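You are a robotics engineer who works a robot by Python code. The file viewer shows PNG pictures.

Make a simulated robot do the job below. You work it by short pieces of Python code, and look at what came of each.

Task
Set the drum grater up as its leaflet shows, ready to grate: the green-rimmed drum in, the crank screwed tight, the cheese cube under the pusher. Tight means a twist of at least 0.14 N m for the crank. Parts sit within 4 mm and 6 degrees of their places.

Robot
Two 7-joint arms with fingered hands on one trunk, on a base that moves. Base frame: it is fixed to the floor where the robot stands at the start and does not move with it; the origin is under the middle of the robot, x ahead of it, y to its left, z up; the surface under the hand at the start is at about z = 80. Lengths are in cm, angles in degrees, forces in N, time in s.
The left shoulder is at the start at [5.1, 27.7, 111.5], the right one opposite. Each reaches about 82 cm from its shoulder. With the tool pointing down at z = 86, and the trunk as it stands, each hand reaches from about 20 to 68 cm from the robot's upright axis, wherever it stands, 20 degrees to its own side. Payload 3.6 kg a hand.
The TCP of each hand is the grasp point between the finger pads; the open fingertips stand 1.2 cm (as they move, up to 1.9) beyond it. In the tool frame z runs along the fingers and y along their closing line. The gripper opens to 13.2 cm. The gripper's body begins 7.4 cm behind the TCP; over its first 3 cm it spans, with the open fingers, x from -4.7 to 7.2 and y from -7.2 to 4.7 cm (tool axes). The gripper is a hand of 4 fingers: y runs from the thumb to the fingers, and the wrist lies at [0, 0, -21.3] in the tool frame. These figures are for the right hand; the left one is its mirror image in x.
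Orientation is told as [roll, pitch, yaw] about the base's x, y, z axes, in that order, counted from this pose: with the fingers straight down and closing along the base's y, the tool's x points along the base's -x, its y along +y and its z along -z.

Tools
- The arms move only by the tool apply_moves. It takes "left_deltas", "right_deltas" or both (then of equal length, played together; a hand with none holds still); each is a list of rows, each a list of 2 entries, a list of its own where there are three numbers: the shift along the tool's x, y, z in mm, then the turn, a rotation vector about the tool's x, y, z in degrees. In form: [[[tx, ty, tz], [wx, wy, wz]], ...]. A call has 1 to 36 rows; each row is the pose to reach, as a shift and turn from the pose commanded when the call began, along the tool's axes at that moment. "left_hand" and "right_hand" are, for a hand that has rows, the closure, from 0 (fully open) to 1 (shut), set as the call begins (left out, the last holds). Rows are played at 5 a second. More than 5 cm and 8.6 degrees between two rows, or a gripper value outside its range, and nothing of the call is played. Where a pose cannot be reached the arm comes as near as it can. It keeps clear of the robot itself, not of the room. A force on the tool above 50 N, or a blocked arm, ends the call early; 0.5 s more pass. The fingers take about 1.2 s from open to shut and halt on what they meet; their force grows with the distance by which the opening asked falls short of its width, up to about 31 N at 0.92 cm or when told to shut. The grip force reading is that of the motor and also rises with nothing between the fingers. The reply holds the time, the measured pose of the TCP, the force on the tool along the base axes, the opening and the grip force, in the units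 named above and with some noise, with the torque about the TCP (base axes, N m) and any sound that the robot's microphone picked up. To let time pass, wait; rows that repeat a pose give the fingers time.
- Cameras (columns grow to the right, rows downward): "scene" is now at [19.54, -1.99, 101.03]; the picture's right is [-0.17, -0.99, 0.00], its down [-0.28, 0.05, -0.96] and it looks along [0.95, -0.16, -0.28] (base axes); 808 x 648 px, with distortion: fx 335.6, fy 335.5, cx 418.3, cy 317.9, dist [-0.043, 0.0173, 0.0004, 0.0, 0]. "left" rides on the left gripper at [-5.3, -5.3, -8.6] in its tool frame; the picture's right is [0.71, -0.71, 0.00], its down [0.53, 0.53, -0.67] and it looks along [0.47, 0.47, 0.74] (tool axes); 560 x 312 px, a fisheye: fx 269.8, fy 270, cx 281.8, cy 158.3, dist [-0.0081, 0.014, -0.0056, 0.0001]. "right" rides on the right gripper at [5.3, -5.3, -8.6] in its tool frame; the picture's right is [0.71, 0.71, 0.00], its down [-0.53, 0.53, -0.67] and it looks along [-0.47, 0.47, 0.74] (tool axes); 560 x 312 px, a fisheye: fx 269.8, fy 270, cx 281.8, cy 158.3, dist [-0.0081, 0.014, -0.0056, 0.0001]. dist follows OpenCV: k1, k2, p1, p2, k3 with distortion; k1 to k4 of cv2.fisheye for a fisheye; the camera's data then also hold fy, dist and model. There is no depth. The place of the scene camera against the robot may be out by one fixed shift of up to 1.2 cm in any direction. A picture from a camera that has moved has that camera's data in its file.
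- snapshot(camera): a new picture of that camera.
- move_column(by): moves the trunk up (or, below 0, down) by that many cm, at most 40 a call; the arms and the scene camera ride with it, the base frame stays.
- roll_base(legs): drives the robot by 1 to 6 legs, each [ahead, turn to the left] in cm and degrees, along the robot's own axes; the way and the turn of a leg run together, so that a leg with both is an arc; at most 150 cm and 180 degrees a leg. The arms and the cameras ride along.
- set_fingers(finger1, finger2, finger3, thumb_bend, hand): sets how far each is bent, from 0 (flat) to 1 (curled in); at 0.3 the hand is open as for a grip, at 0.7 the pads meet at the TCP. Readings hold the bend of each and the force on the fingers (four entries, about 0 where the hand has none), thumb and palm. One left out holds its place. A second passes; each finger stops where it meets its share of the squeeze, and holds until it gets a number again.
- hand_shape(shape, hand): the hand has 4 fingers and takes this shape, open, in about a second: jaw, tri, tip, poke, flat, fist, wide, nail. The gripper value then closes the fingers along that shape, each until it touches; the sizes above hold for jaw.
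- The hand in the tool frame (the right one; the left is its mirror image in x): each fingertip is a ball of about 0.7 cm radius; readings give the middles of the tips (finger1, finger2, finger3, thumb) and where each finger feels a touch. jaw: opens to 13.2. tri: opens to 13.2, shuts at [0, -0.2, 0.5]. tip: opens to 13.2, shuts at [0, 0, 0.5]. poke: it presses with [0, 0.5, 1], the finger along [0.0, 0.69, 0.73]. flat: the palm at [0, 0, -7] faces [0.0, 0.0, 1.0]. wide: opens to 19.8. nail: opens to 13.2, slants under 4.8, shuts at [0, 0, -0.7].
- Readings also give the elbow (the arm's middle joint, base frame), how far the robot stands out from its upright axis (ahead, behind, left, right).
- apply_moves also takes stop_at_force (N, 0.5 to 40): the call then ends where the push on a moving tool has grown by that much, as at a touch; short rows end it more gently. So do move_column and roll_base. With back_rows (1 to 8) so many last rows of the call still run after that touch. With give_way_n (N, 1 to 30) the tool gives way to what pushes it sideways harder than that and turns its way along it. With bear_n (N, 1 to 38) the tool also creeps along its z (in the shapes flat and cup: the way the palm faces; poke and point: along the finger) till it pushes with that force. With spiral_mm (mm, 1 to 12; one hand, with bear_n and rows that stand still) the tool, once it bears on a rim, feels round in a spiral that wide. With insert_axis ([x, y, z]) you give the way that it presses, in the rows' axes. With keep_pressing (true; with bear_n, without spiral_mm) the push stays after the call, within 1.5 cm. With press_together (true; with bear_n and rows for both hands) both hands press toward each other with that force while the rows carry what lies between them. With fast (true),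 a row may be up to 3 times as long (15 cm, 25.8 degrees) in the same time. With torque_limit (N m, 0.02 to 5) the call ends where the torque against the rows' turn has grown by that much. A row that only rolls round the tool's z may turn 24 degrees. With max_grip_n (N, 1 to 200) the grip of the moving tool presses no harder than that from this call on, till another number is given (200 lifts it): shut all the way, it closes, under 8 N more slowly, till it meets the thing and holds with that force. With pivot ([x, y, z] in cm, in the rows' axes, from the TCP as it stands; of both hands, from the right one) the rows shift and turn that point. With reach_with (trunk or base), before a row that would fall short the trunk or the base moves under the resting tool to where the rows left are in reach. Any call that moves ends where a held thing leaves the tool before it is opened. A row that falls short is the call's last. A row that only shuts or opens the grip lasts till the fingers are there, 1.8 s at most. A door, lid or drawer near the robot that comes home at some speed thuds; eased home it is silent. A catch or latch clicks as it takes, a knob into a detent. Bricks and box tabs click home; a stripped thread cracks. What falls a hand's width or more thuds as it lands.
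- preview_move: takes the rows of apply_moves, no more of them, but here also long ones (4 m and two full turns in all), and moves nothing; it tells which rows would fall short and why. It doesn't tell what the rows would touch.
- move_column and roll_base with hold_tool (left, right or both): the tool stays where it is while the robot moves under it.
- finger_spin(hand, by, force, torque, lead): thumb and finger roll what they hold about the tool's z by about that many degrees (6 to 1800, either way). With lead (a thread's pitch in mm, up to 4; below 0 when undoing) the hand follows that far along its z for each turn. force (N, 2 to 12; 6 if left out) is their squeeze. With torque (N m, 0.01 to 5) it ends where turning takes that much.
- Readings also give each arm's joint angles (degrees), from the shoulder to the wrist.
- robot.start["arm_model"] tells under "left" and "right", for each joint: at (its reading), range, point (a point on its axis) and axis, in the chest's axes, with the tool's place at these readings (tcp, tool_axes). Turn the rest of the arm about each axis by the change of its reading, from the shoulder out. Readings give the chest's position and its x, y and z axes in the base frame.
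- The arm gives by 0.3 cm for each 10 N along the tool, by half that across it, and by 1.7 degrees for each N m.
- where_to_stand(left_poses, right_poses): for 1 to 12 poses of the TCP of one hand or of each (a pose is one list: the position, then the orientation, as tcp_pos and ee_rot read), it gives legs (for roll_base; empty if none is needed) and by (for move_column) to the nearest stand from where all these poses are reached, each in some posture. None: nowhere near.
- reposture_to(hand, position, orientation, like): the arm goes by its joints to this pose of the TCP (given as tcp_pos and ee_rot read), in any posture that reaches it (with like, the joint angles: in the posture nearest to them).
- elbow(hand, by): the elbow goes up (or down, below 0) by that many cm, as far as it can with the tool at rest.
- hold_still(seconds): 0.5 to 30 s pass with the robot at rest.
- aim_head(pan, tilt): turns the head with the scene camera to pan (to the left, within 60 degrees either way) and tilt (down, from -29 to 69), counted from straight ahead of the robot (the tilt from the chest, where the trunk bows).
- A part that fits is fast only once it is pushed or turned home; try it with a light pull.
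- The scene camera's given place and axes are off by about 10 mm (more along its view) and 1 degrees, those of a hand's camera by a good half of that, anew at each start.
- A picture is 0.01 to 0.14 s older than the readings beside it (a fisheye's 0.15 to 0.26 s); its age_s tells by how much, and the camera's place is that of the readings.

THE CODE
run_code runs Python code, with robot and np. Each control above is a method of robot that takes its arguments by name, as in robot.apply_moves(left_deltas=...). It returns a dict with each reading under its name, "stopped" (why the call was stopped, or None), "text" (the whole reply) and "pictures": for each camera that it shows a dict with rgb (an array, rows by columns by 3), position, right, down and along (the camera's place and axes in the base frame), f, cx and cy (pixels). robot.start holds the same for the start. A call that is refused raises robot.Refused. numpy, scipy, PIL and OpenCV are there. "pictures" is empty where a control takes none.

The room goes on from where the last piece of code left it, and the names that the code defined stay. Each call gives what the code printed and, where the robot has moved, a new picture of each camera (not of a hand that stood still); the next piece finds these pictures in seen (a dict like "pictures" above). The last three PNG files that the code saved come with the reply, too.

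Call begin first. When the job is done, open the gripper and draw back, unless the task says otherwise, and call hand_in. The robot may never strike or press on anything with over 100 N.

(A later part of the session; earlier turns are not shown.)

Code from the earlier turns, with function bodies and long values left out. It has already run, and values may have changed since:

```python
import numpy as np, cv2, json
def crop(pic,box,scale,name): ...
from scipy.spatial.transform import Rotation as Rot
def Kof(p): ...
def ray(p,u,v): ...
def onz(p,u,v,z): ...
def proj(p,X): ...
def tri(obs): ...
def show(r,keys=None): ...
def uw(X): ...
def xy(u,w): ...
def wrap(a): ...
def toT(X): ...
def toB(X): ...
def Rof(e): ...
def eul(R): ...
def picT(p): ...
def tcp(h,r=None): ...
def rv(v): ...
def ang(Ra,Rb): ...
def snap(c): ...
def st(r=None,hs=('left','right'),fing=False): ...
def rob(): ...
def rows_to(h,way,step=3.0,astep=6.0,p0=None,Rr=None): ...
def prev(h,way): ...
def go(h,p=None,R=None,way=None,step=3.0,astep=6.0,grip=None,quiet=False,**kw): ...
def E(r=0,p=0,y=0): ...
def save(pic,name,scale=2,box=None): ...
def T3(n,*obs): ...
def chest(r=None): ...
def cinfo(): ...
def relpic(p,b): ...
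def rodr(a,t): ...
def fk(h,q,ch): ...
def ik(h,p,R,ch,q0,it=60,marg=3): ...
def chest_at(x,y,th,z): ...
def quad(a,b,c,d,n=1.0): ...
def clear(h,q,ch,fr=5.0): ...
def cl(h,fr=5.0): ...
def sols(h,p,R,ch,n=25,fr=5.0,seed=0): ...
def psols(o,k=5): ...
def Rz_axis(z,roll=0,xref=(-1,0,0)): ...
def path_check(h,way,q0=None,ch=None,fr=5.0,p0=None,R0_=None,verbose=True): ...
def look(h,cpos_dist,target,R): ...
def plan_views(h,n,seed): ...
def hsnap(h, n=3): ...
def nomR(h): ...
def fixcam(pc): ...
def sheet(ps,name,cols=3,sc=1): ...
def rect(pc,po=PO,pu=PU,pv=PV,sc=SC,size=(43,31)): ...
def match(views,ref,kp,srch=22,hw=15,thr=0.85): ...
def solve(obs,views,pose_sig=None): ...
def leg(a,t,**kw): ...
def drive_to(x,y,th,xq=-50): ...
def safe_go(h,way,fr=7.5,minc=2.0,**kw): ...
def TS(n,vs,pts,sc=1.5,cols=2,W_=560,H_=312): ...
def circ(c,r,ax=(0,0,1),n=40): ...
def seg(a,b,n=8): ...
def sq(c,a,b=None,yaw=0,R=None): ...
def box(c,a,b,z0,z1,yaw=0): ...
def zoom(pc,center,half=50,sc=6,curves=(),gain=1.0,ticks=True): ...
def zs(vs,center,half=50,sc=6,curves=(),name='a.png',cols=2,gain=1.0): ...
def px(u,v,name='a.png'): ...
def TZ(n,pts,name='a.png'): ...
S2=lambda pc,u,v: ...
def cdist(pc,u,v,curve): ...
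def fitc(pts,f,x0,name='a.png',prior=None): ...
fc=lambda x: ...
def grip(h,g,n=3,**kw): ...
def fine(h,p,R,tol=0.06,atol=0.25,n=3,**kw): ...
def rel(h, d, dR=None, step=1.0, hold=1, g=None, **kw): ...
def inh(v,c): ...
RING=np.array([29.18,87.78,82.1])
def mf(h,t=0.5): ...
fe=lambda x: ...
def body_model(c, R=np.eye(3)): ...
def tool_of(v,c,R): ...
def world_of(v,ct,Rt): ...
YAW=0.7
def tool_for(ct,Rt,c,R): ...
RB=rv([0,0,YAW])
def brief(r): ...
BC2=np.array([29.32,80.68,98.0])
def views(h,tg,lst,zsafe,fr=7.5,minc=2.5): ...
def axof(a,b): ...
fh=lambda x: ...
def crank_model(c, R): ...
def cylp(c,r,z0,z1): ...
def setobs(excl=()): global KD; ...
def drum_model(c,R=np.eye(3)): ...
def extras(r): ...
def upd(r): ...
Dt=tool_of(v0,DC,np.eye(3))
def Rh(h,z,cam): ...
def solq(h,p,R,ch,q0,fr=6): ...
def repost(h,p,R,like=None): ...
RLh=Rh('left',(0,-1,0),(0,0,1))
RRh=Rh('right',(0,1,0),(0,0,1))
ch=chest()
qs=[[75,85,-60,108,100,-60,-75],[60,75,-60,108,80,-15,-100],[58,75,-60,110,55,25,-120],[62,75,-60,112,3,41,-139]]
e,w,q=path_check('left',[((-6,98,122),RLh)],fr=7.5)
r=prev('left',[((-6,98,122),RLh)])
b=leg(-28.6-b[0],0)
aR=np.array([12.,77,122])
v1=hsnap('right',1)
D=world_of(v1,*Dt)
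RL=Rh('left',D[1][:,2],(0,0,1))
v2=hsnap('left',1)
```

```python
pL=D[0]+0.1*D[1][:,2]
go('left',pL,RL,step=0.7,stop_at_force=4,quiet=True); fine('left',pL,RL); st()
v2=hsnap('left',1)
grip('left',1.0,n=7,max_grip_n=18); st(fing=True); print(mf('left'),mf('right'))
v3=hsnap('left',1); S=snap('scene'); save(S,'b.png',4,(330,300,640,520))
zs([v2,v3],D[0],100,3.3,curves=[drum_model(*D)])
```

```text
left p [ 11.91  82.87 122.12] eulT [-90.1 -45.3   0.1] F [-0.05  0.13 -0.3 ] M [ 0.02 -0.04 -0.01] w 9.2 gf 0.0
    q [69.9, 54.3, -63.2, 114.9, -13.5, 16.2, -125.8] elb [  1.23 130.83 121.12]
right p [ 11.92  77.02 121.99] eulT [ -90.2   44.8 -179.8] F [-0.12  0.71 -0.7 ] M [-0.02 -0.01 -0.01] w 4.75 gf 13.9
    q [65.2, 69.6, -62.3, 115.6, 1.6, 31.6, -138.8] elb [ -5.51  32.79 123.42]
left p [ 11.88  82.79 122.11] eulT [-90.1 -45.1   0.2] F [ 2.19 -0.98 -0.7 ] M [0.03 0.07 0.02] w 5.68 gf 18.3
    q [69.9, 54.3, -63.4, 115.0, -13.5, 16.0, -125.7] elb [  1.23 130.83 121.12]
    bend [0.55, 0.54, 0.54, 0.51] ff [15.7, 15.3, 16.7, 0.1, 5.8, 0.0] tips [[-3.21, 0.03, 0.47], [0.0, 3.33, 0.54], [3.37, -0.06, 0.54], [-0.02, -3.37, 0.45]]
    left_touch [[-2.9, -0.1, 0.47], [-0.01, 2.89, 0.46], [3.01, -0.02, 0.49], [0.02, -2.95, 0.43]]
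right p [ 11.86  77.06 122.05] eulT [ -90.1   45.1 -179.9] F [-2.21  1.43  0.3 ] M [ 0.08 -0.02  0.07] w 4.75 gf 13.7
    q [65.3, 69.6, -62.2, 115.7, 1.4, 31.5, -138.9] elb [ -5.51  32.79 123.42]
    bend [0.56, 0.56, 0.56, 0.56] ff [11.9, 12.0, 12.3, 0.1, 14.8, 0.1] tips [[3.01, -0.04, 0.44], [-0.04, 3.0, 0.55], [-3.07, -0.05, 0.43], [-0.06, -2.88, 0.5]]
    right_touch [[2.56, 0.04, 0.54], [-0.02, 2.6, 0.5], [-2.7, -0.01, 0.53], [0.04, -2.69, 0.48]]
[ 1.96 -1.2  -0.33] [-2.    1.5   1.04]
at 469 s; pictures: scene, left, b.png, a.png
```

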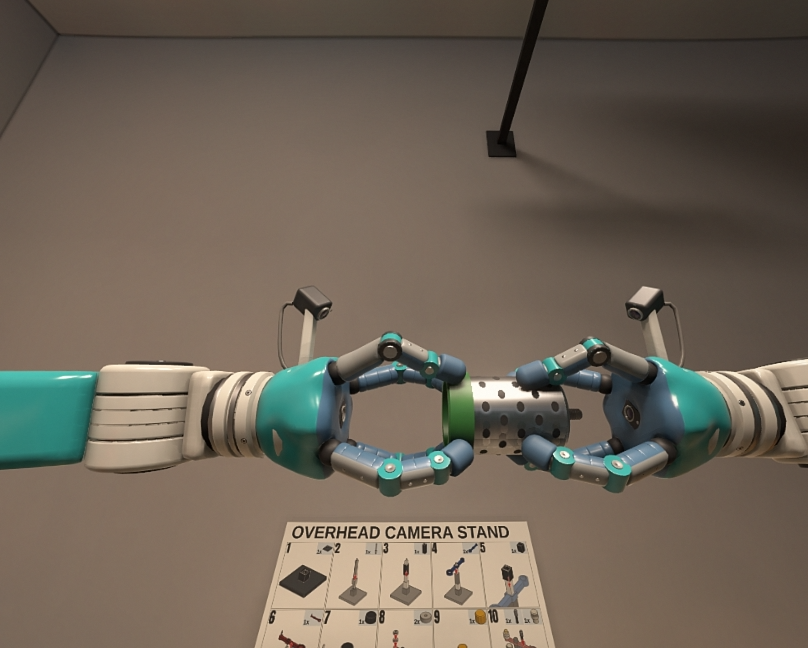

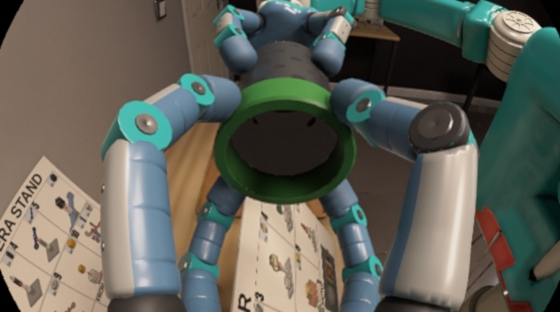

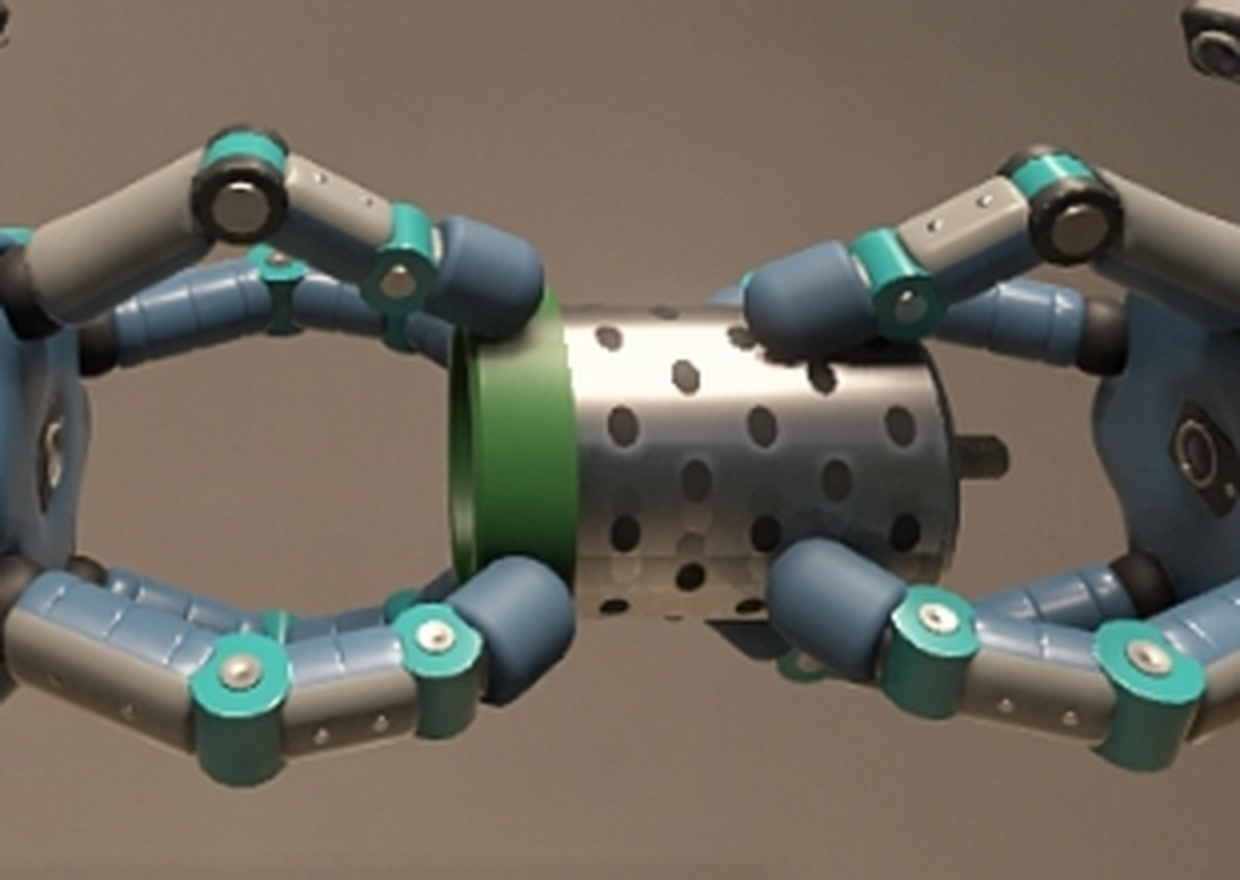

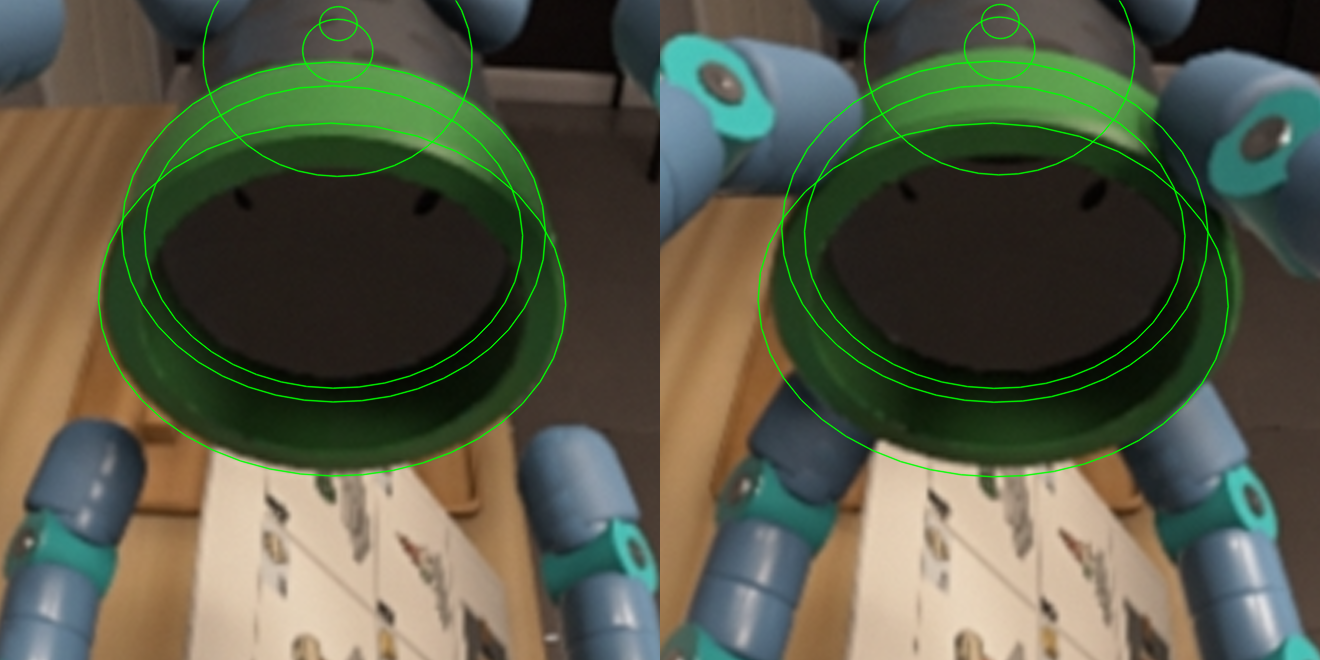

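```python
grip('left',1.0,n=4,max_grip_n=18); st(hs=('left',),fing=True)
grip('right',0.25,n=5); st(fing=True); print(mf('left'))
S1=snap('scene')
rel('right',(0,-6,0),step=1); v1=hsnap('right',1); v2=hsnap('left',1); S=snap('scene'); save(S,'b.png',4,(330,300,640,520))
zs([v1,v2],lambda v:D[0]+[0,-7,0] if v['h']=='right' else D[0],100,3.3,curves=[drum_model(*D)])
```

```text
left p [ 11.88  82.79 122.11] eulT [-90.1 -45.1   0.1] F [ 2.31 -1.69  0.  ] M [-0.    0.04  0.02] w 5.68 gf 18.2
    q [70.0, 54.3, -63.4, 115.0, -13.5, 16.0, -125.7] elb [  1.23 130.83 121.12]
    bend [0.55, 0.54, 0.54, 0.51] ff [16.3, 15.3, 16.9, 0.0, 5.4, 0.0] tips [[-3.21, 0.03, 0.47], [0.0, 3.33, 0.54], [3.37, -0.06, 0.54], [-0.02, -3.37, 0.45]]
    left_touch [[-2.98, 0.05, 0.49], [0.02, 2.93, 0.55], [3.02, -0.02, 0.5], [0.0, -3.03, 0.45]]
left p [ 11.83  82.77 122.13] eulT [-90.1 -45.2  -0. ] F [-0.39 -0.37 -0.1 ] M [ 0.03 -0.    0.01] w 5.68 gf 17.7
    q [69.9, 54.4, -63.3, 115.1, -13.5, 16.1, -125.7] elb [  1.12 131.34 121.09]
    bend [0.55, 0.55, 0.54, 0.52] ff [15.7, 16.3, 17.5, 0.0, 5.5, 0.0] tips [[-3.21, 0.03, 0.47], [-0.09, 3.14, 0.41], [3.37, -0.06, 0.54], [-0.03, -3.45, 0.38]]
    left_touch [[-2.83, 0.0, 0.43], [-0.02, 2.95, 0.39], [3.11, -0.01, 0.52], [-0.01, -3.03, 0.41]]
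right p [ 11.92  77.   122.01] eulT [ -89.9   44.9 -179.9] F [ 0.68 -0.19  0.2 ] M [0.01 0.02 0.02] w 9.74 gf 0.1
    q [65.4, 69.8, -62.3, 115.8, 1.4, 31.3, -138.7] elb [ -5.23  32.42 123.23]
    bend [0.4, 0.4, 0.4, 0.41] ff [0.0, 0.1, 0.0, 0.0, 0.1, 0.0] tips [[5.58, 0.04, 0.44], [0.03, 5.56, 0.61], [-5.61, 0.02, 0.55], [-0.02, -5.56, 0.54]]
[-0.06  0.36  0.24]
at 477 s; pictures: scene, right, b.png, a.png
```

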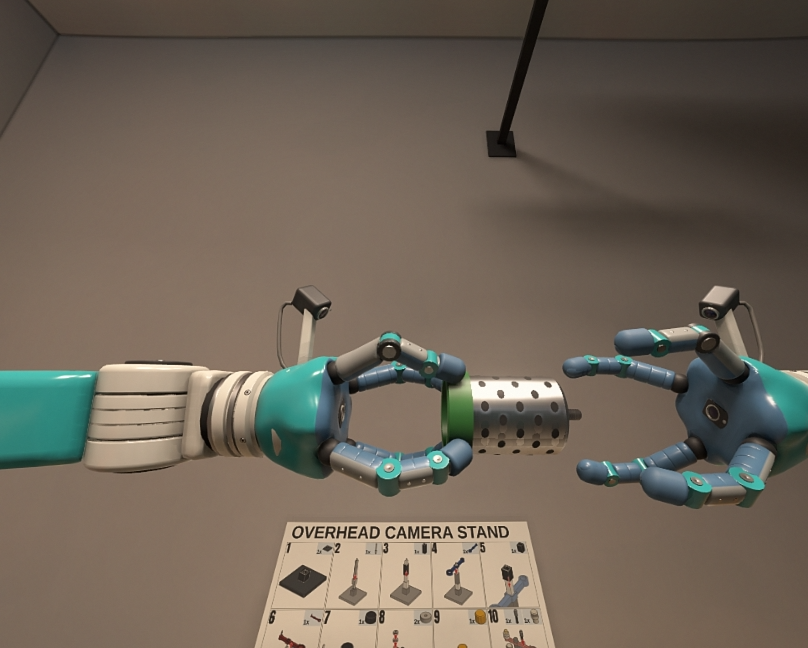

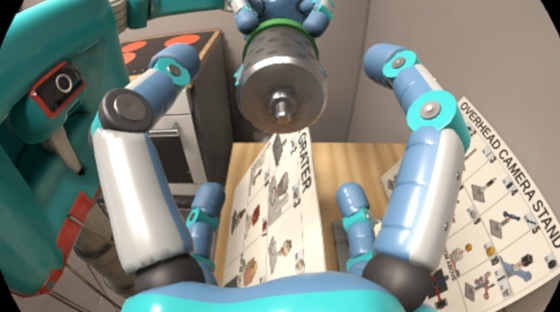

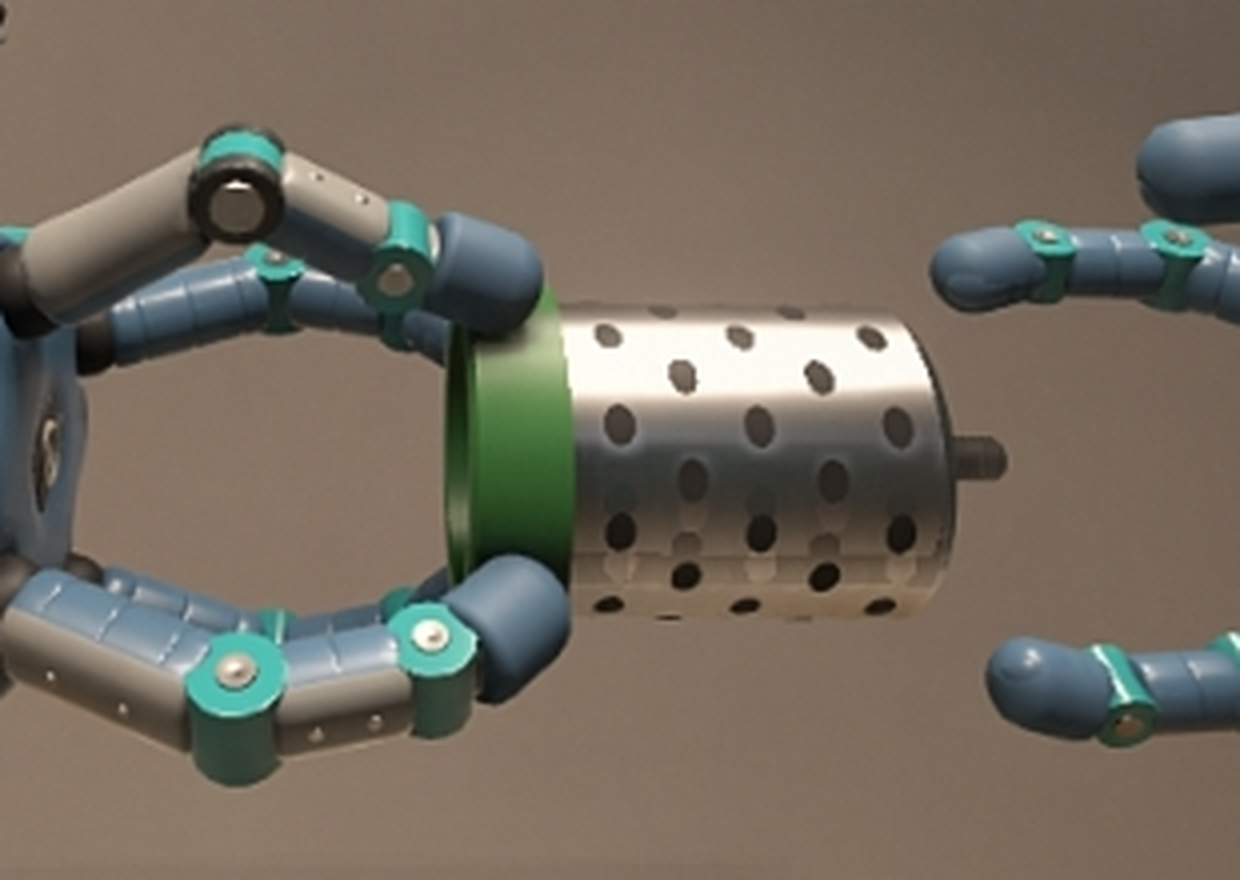

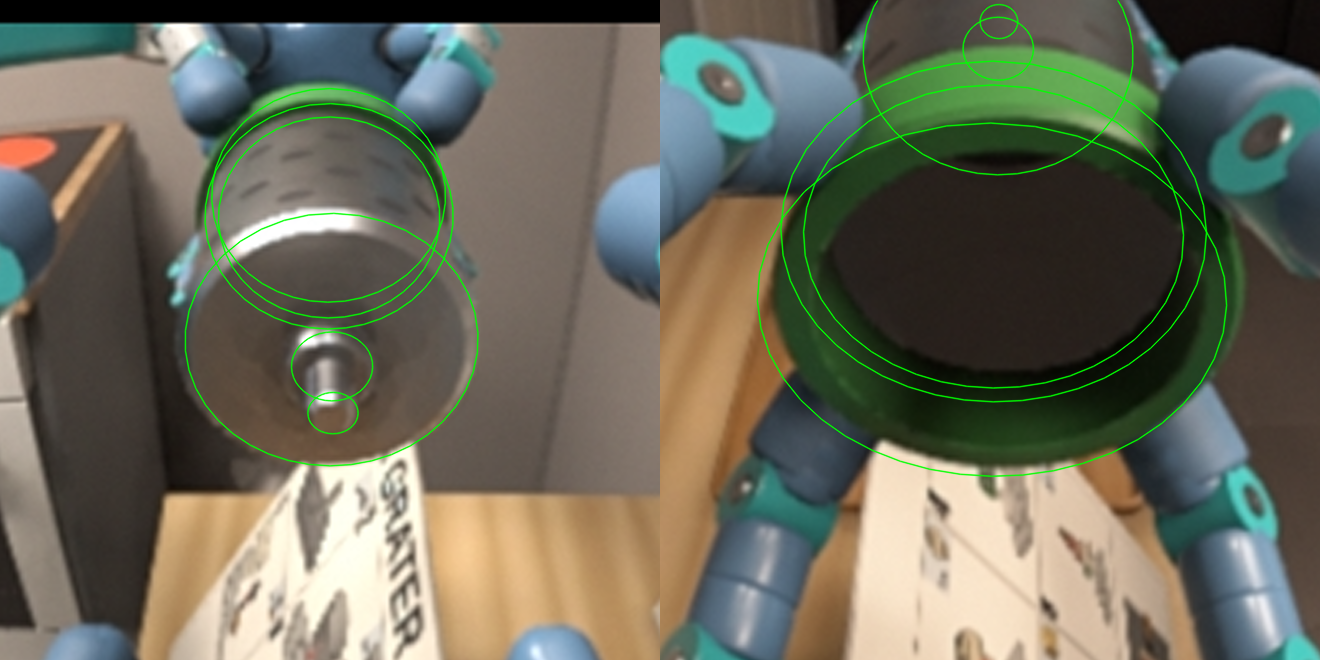

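```python
grip('right',0.0)
R2=Rh('right',(0,1,0),(-1,0,0.0)); 
R2=Rh('right',(0,1,0),(1,0,0.2))
go('right',(10,70,122),R2,step=2); v3=hsnap('right',1)
zs([v1,v2,v3],lambda v:D[0]+[0,-6,0] if v['h']=='right' else D[0],85,4,gain=1.3)
```

```text
right p [ 10.38  70.05 121.95] eulT [ -90.2  -33.6 -179.9] F [ 0.05 -0.13  0.4 ] M [-0.   -0.01 -0.02] w 13.2 gf 0.1
    q [73.2, 84.1, -77.8, 117.7, 18.3, 43.4, -76.4] elb [-10.54  29.95 128.61]
at 482 s; pictures: scene, right, a.png
```

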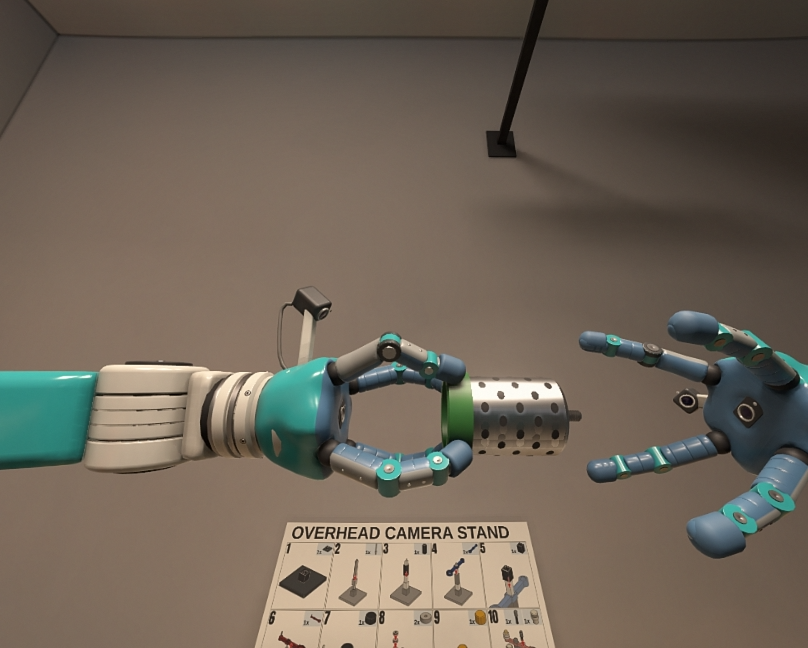

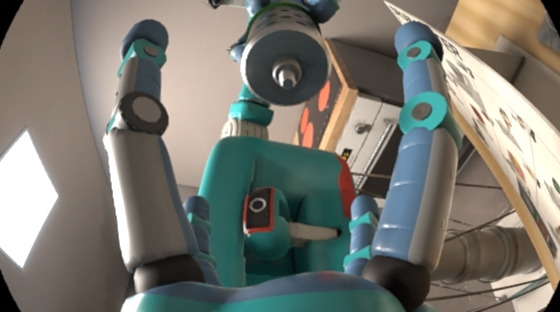

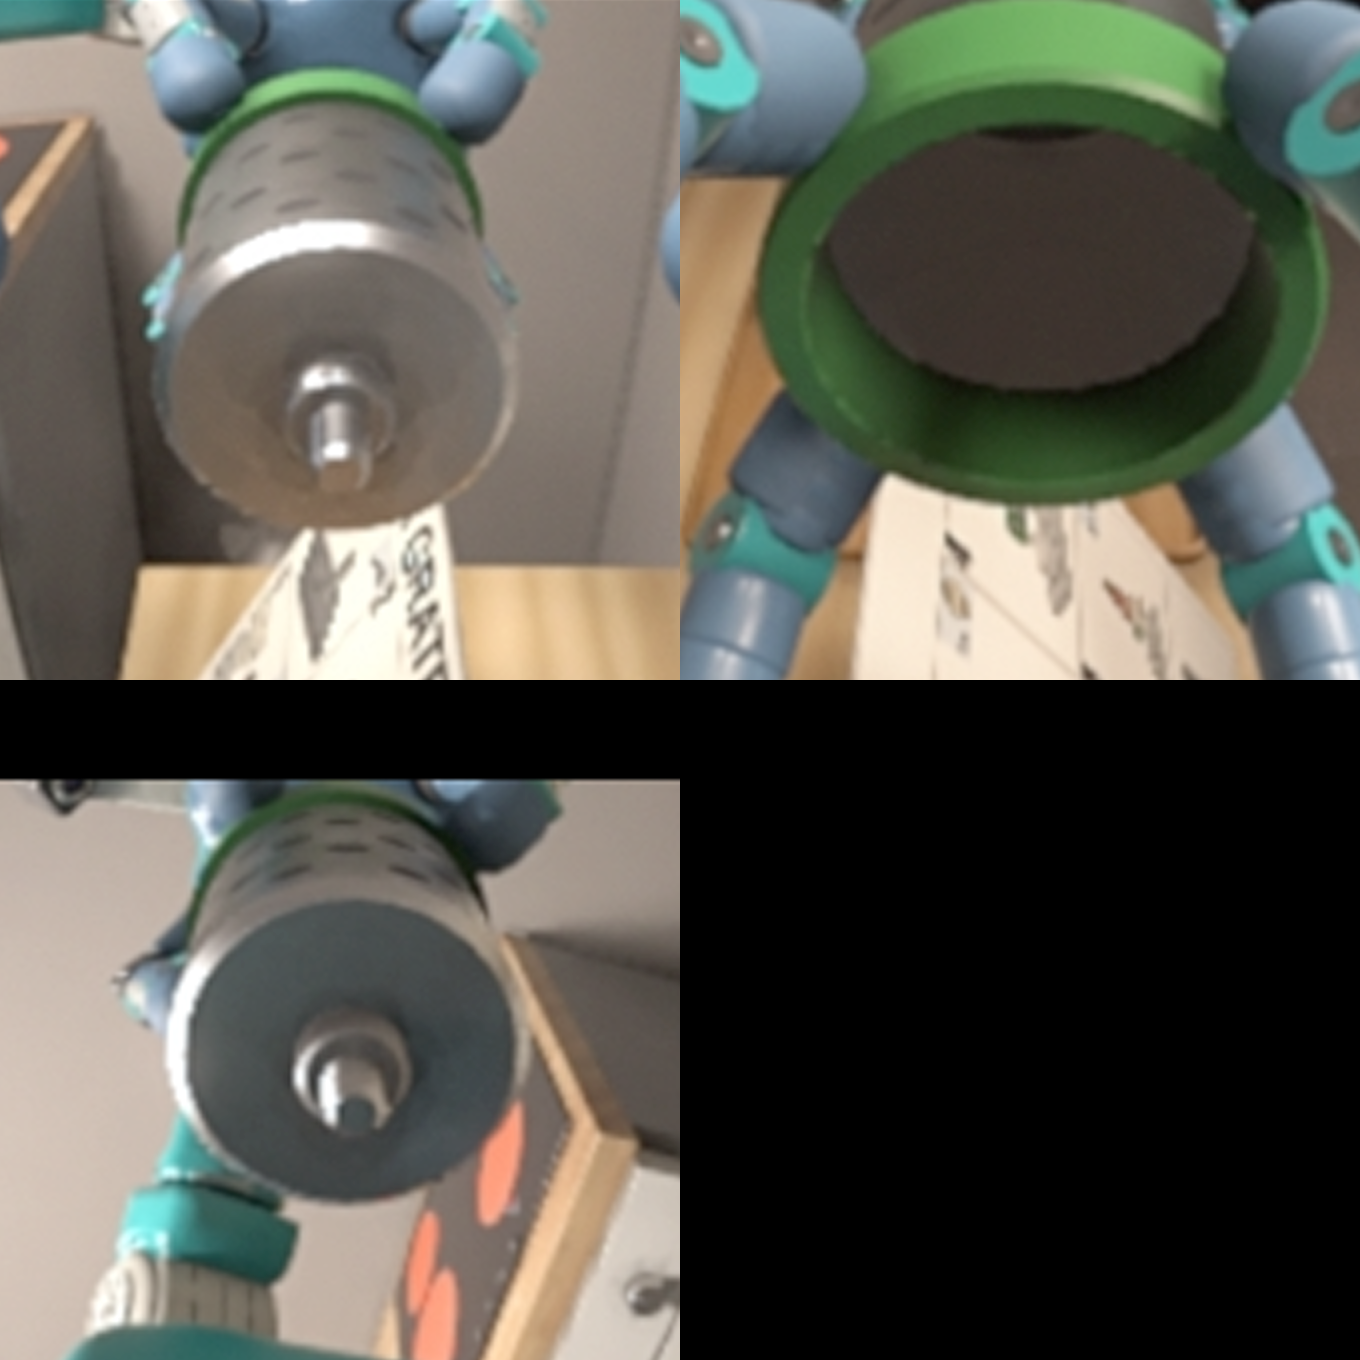

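```python
tip=TZ('tip',[(339,475),(357,1117)])
def axn(a,b): v=np.array([np.radians(a),-1,np.radians(b)]); return v/np.linalg.norm(v)
fr_=lambda x:circ(x[:3],x[3],axn(x[4],x[5]),120)
rf=fitc([(759,290),(790,385),(870,460),(1040,505),(1200,470),(1300,365),(1329,280),(1040,82),(930,103),(1160,105),(800,180)],fr_,[*D[0],2.94,0,0],prior=[1,1,1,.02,3,3])
ec=fitc([(170,390),(335,249),(500,380),(230,280),(450,285),(335,525),(189,1050),(350,900),(515,1040),(355,1195),(240,940),(470,945),(235,1150),(475,1148)],fr_,[D[0][0],D[0][1]-7.6,D[0][2],2.4,0,0],prior=[1,1,1,.3,2,2])
ax=tip-rf[:3]; print(np.linalg.norm(ax),ax/np.linalg.norm(ax), (ec[:3]-rf[:3]))
print(v2['tp'],tcp('left')[0])
```

```text
tip [ 11.88  73.58 121.86] [0.04, 0.04]
fit [ 11.69  82.89 122.09   2.94  -0.28   1.1 ] rms px 0.79
fit [ 11.86  75.65 121.87   2.45   0.07  -0.41] rms px 0.62
9.313567037362018 [ 0.02 -1.   -0.02] [ 0.17 -7.24 -0.22]
[ 11.87  82.8  122.12] [ 11.89  82.79 122.12]
at 482 s; pictures: none, as the robot has not moved
```

```python
def frame_z(z,xref=(1,0,0)): return Rz_axis(z,0,xref)
DL=tool_of(v2,[11.72,82.9,122.09],frame_z(np.array([11.87,73.5,121.92])-[11.72,82.9,122.09])); print(DL[0],DL[1][:,2])
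safe_go('right',[((14,62,121),RRh),((26,62,120),RRh)],step=2.5)
safe_go('left',[((18,92,121),RLh),((27,96,119),RLh)],step=2.5)
r=upd(robot.move_column(by=108.5-chest()[0][2],hold_tool='both')); st(); cinfo(); print(cl('left'),cl('right'))
AXD=np.array([np.sin(np.radians(YAW)),-np.cos(np.radians(YAW)),0])   # insertion direction
v2=hsnap('left',1)
def body_model(c,R=np.eye(3)):
    L=[sq((0,0,0),4.15),sq((0,0,0),3.55),circ((0,-3.45,-5.15),3.12,(0,1,0)),circ((0,-3.45,-5.15),1.0,(0,1,0)),circ((0,3.2,-5.15),3.12,(0,1,0)),circ((0,3.2,-5.15),2.78,(0,1,0)),sq((0,0,-11.3),3.2)]
    return [np.array(c)+l@R.T for l in L]
zs([v2],(280,170),130,3.5,curves=[body_model(BC2,RB),drum_model(*world_of(v2,*DL)),[circ(RING+[0,0,3.65],4.0)]])
```

```text
[ 0.12 -0.08 -0.1 ] [0.   0.03 1.  ]
right p [ 25.69  61.86 119.91] eulT [ -89.6   44.6 -179.7] F [-0.3  -0.42  0.3 ] M [-0.01 -0.02  0.  ] w 13.2 gf 0.1
    q [66.3, 62.1, -63.7, 66.5, -1.6, 73.3, -138.9] elb [ -2.67  35.2  122.56]
left p [ 26.82  96.19 118.97] eulT [-90.  -45.1  -0.1] F [ 0.48 -0.65 -0.9 ] M [0.04 0.01 0.01] w 5.71 gf 18.4
    q [64.9, 51.4, -56.7, 73.2, -11.7, 57.5, -133.7] elb [  1.08 130.5  119.22]
left p [ 26.74  96.11 118.96] eulT [-89.8 -44.9  -0.1] F [ 0.51  0.65 -0.8 ] M [ 0.02 -0.02  0.02] w 5.7 gf 17.8
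    q [81.7, 58.6, -56.5, 75.7, -9.7, 56.2, -118.7] elb [  1.91 131.35 112.45]
right p [ 25.72  61.88 120.07] eulT [-89.6  44.7 180. ] F [-1.38 -0.15 -0.6 ] M [-0.03 -0.02 -0.05] w 13.2 gf 0.2
    q [82.2, 68.4, -61.1, 67.9, -1.3, 72.9, -122.6] elb [ -2.35  34.94 114.54]
chest ahead 1.13 z 108.85 tilt 3.2 [-36.5, 31.1] [60.9, 26.0, 53.3, 56.1] tcpz 118.96 120.07
{'up': 23.6, 'fore': 15.6, 'hand': 11.7, 'cam': 20.1, 'fing': 10.4} {'up': 25.4, 'fore': 20.7, 'hand': 14.0, 'cam': 22.1, 'fing': 10.7}
at 492 s; pictures: scene, right, left, a.png
```

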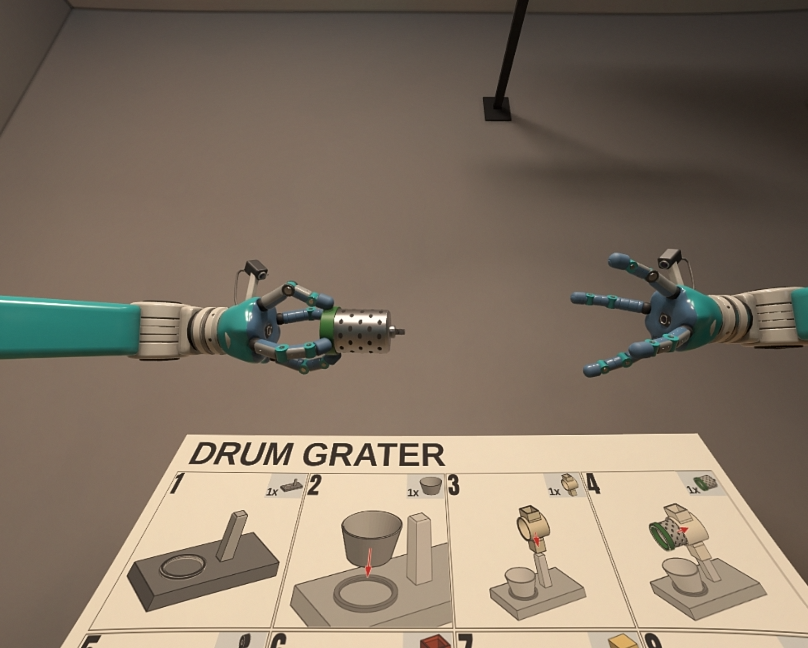

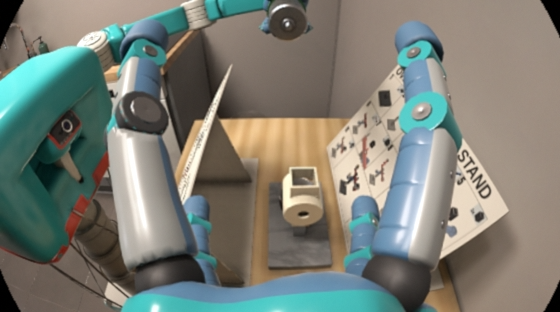

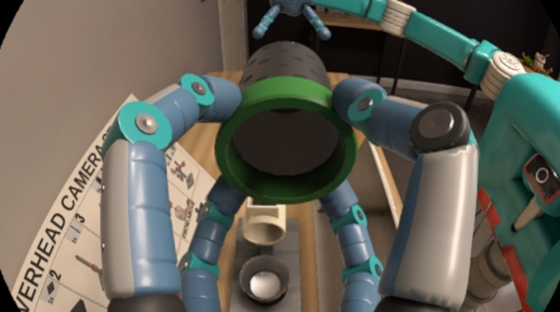

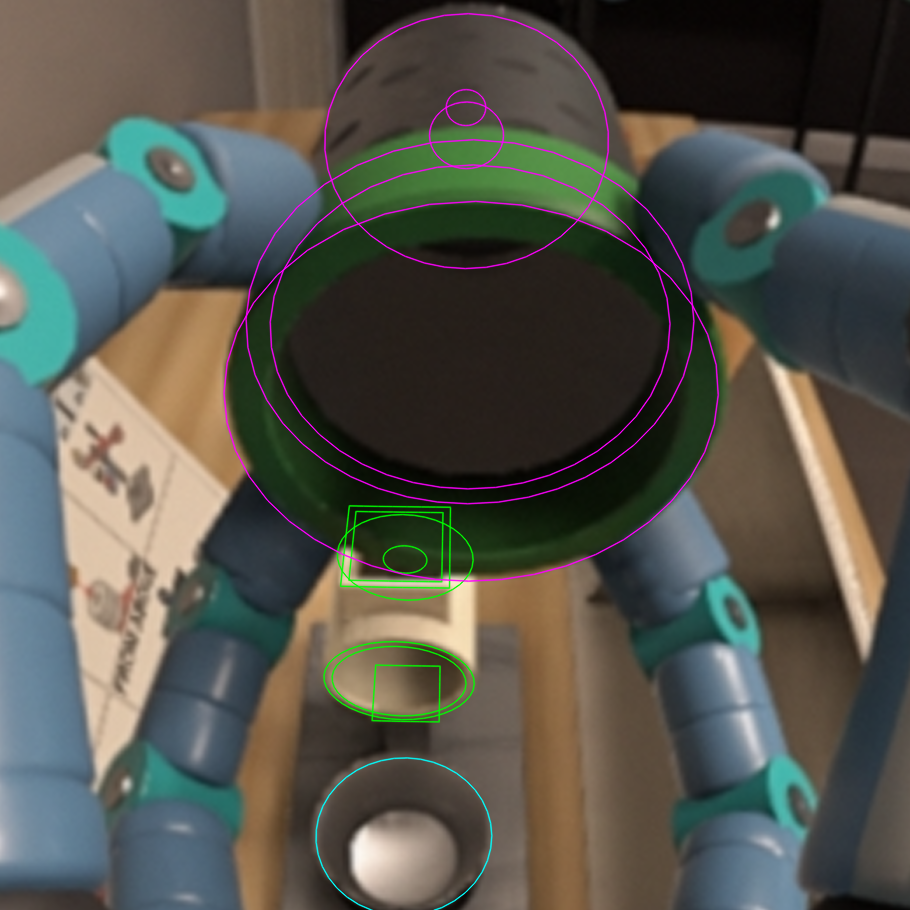

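```python
DL=(DL[0],frame_z(DL[1][:,2]*0.6+np.array([0,0,.4])))
AX0=BC2+RB@np.array([0,3.2,-5.15])      # centre of the barrel's open end
def left_for(rimc,axis,cam=(0,0,1)):
    R=Rh('left',axis,cam); a=R@DL[1][:,2]; w=np.cross(a,axis); R=Rot.from_rotvec(w).as_matrix()@R
    return np.array(rimc)-R@DL[0],R
pS,RS=left_for(AX0-AXD*12.4,AXD); print(pS,eul(RS))
safe_go('left',[(pS+[0,0,16],RS),(pS,RS)],fr=6,step=2); fine('left',pS,RS); print(cl('left',6.5)); st(hs=('left',))
Rv=Rh('right',(0,1,-0.45),(0,0,1))
safe_go('right',[((29.3,70,112),Rv),((29.3,79,107),Rv)],step=2); print(cl('right',7.5))
v1=hsnap('right',1); v2=hsnap('left',1)
zs([v1,v2],lambda v:AX0+[0,2,0] if v['h']=='right' else (280,110),100,3.4,curves=[body_model(BC2,RB),drum_model(*world_of(v2,*DL))])
```

```text
[29.27 96.18 92.88] [-90.94 -45.     0.78]
left p [29.31 96.14 92.63] eulT [-91.1 -44.6   0.6] F [ 0.15 -0.4  -0.8 ] M [0.04 0.   0.  ] w 5.7 gf 18.1
    q [60.5, 41.5, -58.3, 57.1, -12.2, 65.6, -146.6] elb [  2.27 126.95  98.44]
{'up': 14.0, 'fore': 8.0, 'hand': 8.3, 'cam': 11.3, 'fing': 4.9}
left p [29.4  96.16 92.88] eulT [-90.8 -45.1   0.6] F [-0.19  0.31 -0.3 ] M [ 0.03  0.02 -0.03] w 5.71 gf 18.0
    q [60.7, 41.8, -58.1, 57.4, -12.4, 65.5, -146.5] elb [  2.49 126.79  98.91]
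right p [ 29.21  79.19 107.09] eulT [ -57.5   40.5 -157.6] F [0.  0.  0.3] M [ 0.01  0.04 -0.01] w 13.2 gf 0.1
    q [91.5, 48.3, -74.9, 67.2, -23.7, 57.5, -115.7] elb [  4.31  44.4  114.27]
{'up': 15.6, 'fore': 7.2, 'hand': 9.0, 'cam': 14.4, 'fing': 4.4}
at 502 s; pictures: scene, right, left, a.png
```

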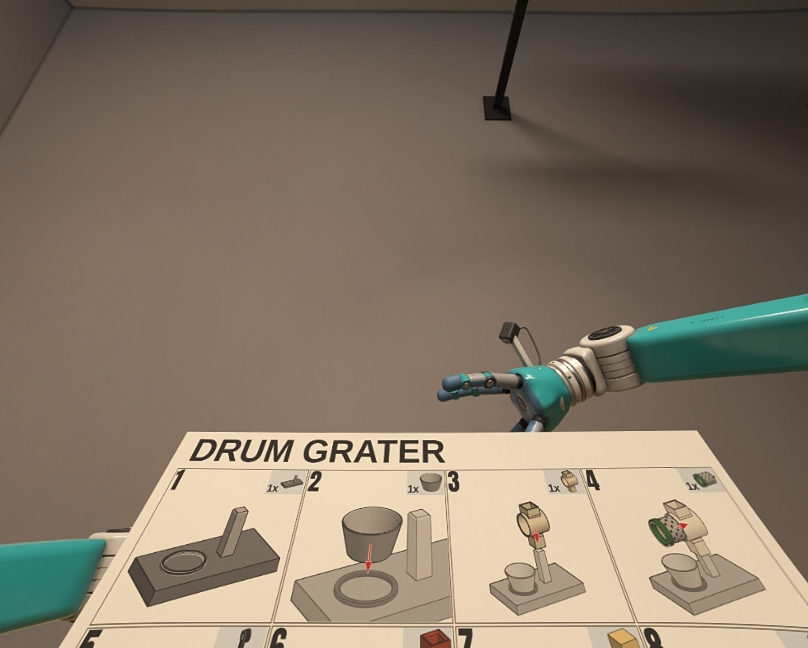

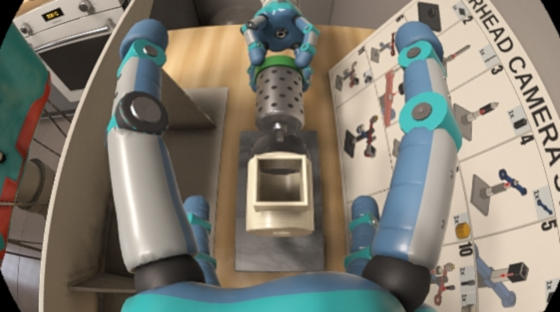

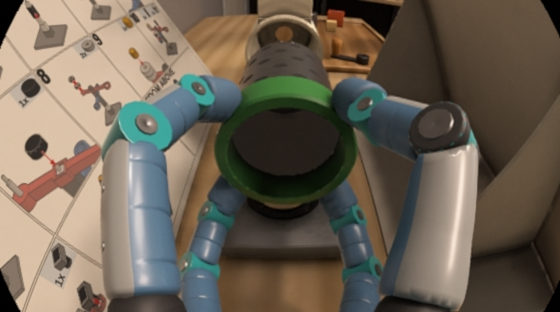

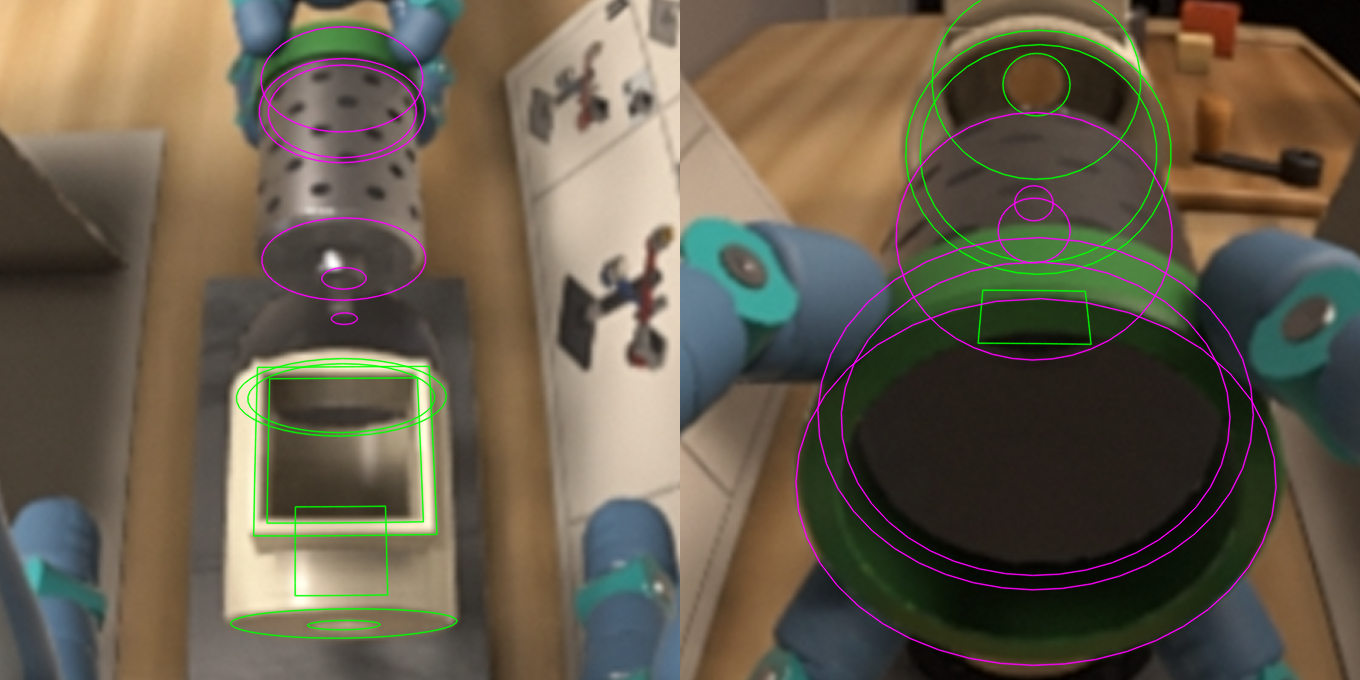

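```python
AX0=BC2+RB@np.array([0,3.4,-5.15])
f0=mf('left',1); print(f0)
pS,RS=left_for(AX0-AXD*8.3,AXD)
go('left',pS,RS,step=0.6,stop_at_force=3,quiet=True); fine('left',pS,RS); print(tcp('left')[0],pS,mf('left'))
r=rel('left',AXD*2.5,step=0.15,stop_at_force=3); st(hs=('left',)); print(mf('left',1)-f0)
v1=hsnap('right',1); v2=hsnap('left',1)
zs([v1,v2],lambda v:AX0+[0,0,0] if v['h']=='right' else (280,110),100,3.4,curves=[body_model(BC2,RB),drum_model(*world_of(v2,*DL))])
```

```text
[ 0.13 -0.   -0.92]
[29.4  92.31 92.82] [29.32 92.28 92.88] [ 0.05 -0.44 -0.56]
  * NOTE stopped in row 10 (left hand) : the force on the tool changed by as much as was asked; the commanded pose now lies on the row's line, as far along as the tool got
STOPPED: stopped in row 10 (left hand): the force on the tool changed by as much as was asked; the commanded pose now lies on the row's line, as far along as the tool got
left p [29.28 91.03 92.78] eulT [-91.  -44.9   0.5] F [-0.38  0.61 -0.8 ] M [-0.02 -0.    0.  ] w 5.73 gf 17.6
    q [62.0, 36.8, -58.3, 58.0, -14.3, 60.0, -145.5] elb [  3.44 124.39  98.16]
[ 0.26 -0.52  0.88]
at 513 s; pictures: scene, left, a.png
```

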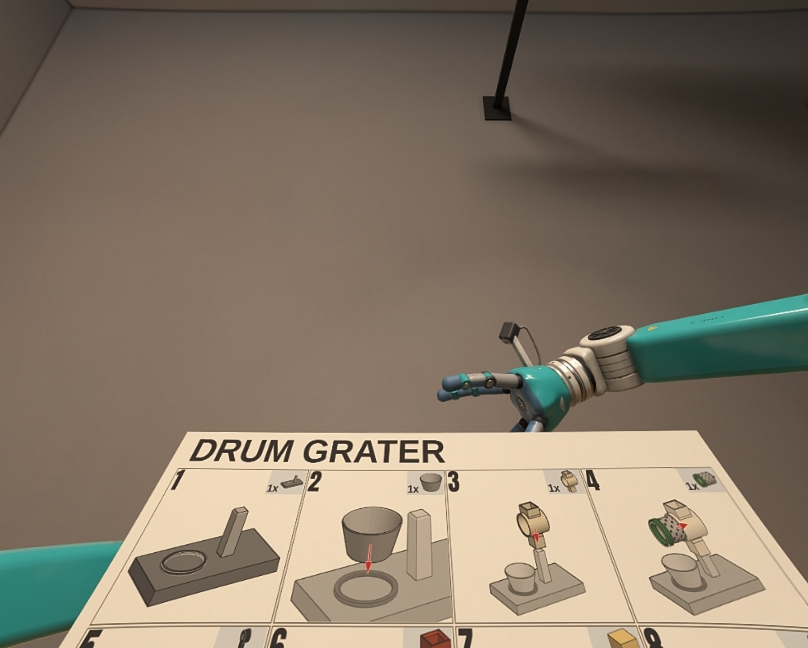

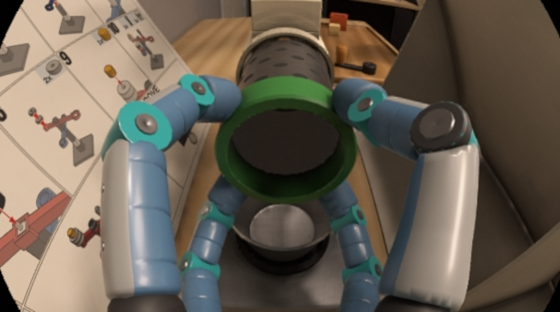

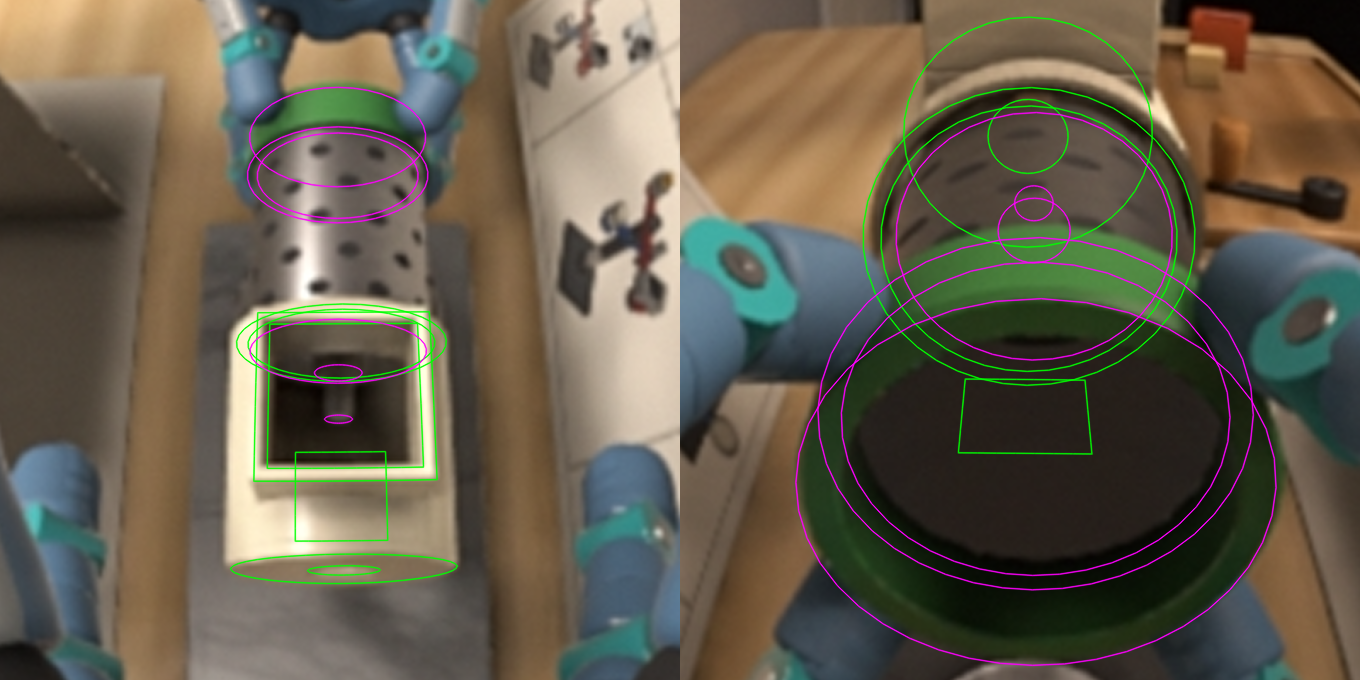

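```python
rel('left',-AXD*0.4,step=0.2)
rel('left',(0,0,0.22),step=0.2); print(tcp('left')[0],mf('left',1)-f0)
r=rel('left',AXD*3.0,step=0.15,stop_at_force=3); st(hs=('left',)); print(mf('left',1)-f0)
v1=hsnap('right',1); v2=hsnap('left',1)
zs([v1,v2],lambda v:AX0+[0,0,0] if v['h']=='right' else (280,110),100,3.4,curves=[body_model(BC2,RB),drum_model(*world_of(v2,*DL))])
```

```text
[29.45 91.57 93.08] [-0.2  -0.05  0.19]
left p [29.4  88.5  92.88] eulT [-90.7 -45.    0.5] F [-1.05  0.58 -0.3 ] M [0.03 0.02 0.  ] w 5.73 gf 17.8
    q [62.9, 34.1, -58.3, 57.7, -15.4, 57.6, -144.9] elb [  3.95 122.89  98.02]
[-0.2  -0.34  0.39]
at 523 s; pictures: scene, left, a.png
```

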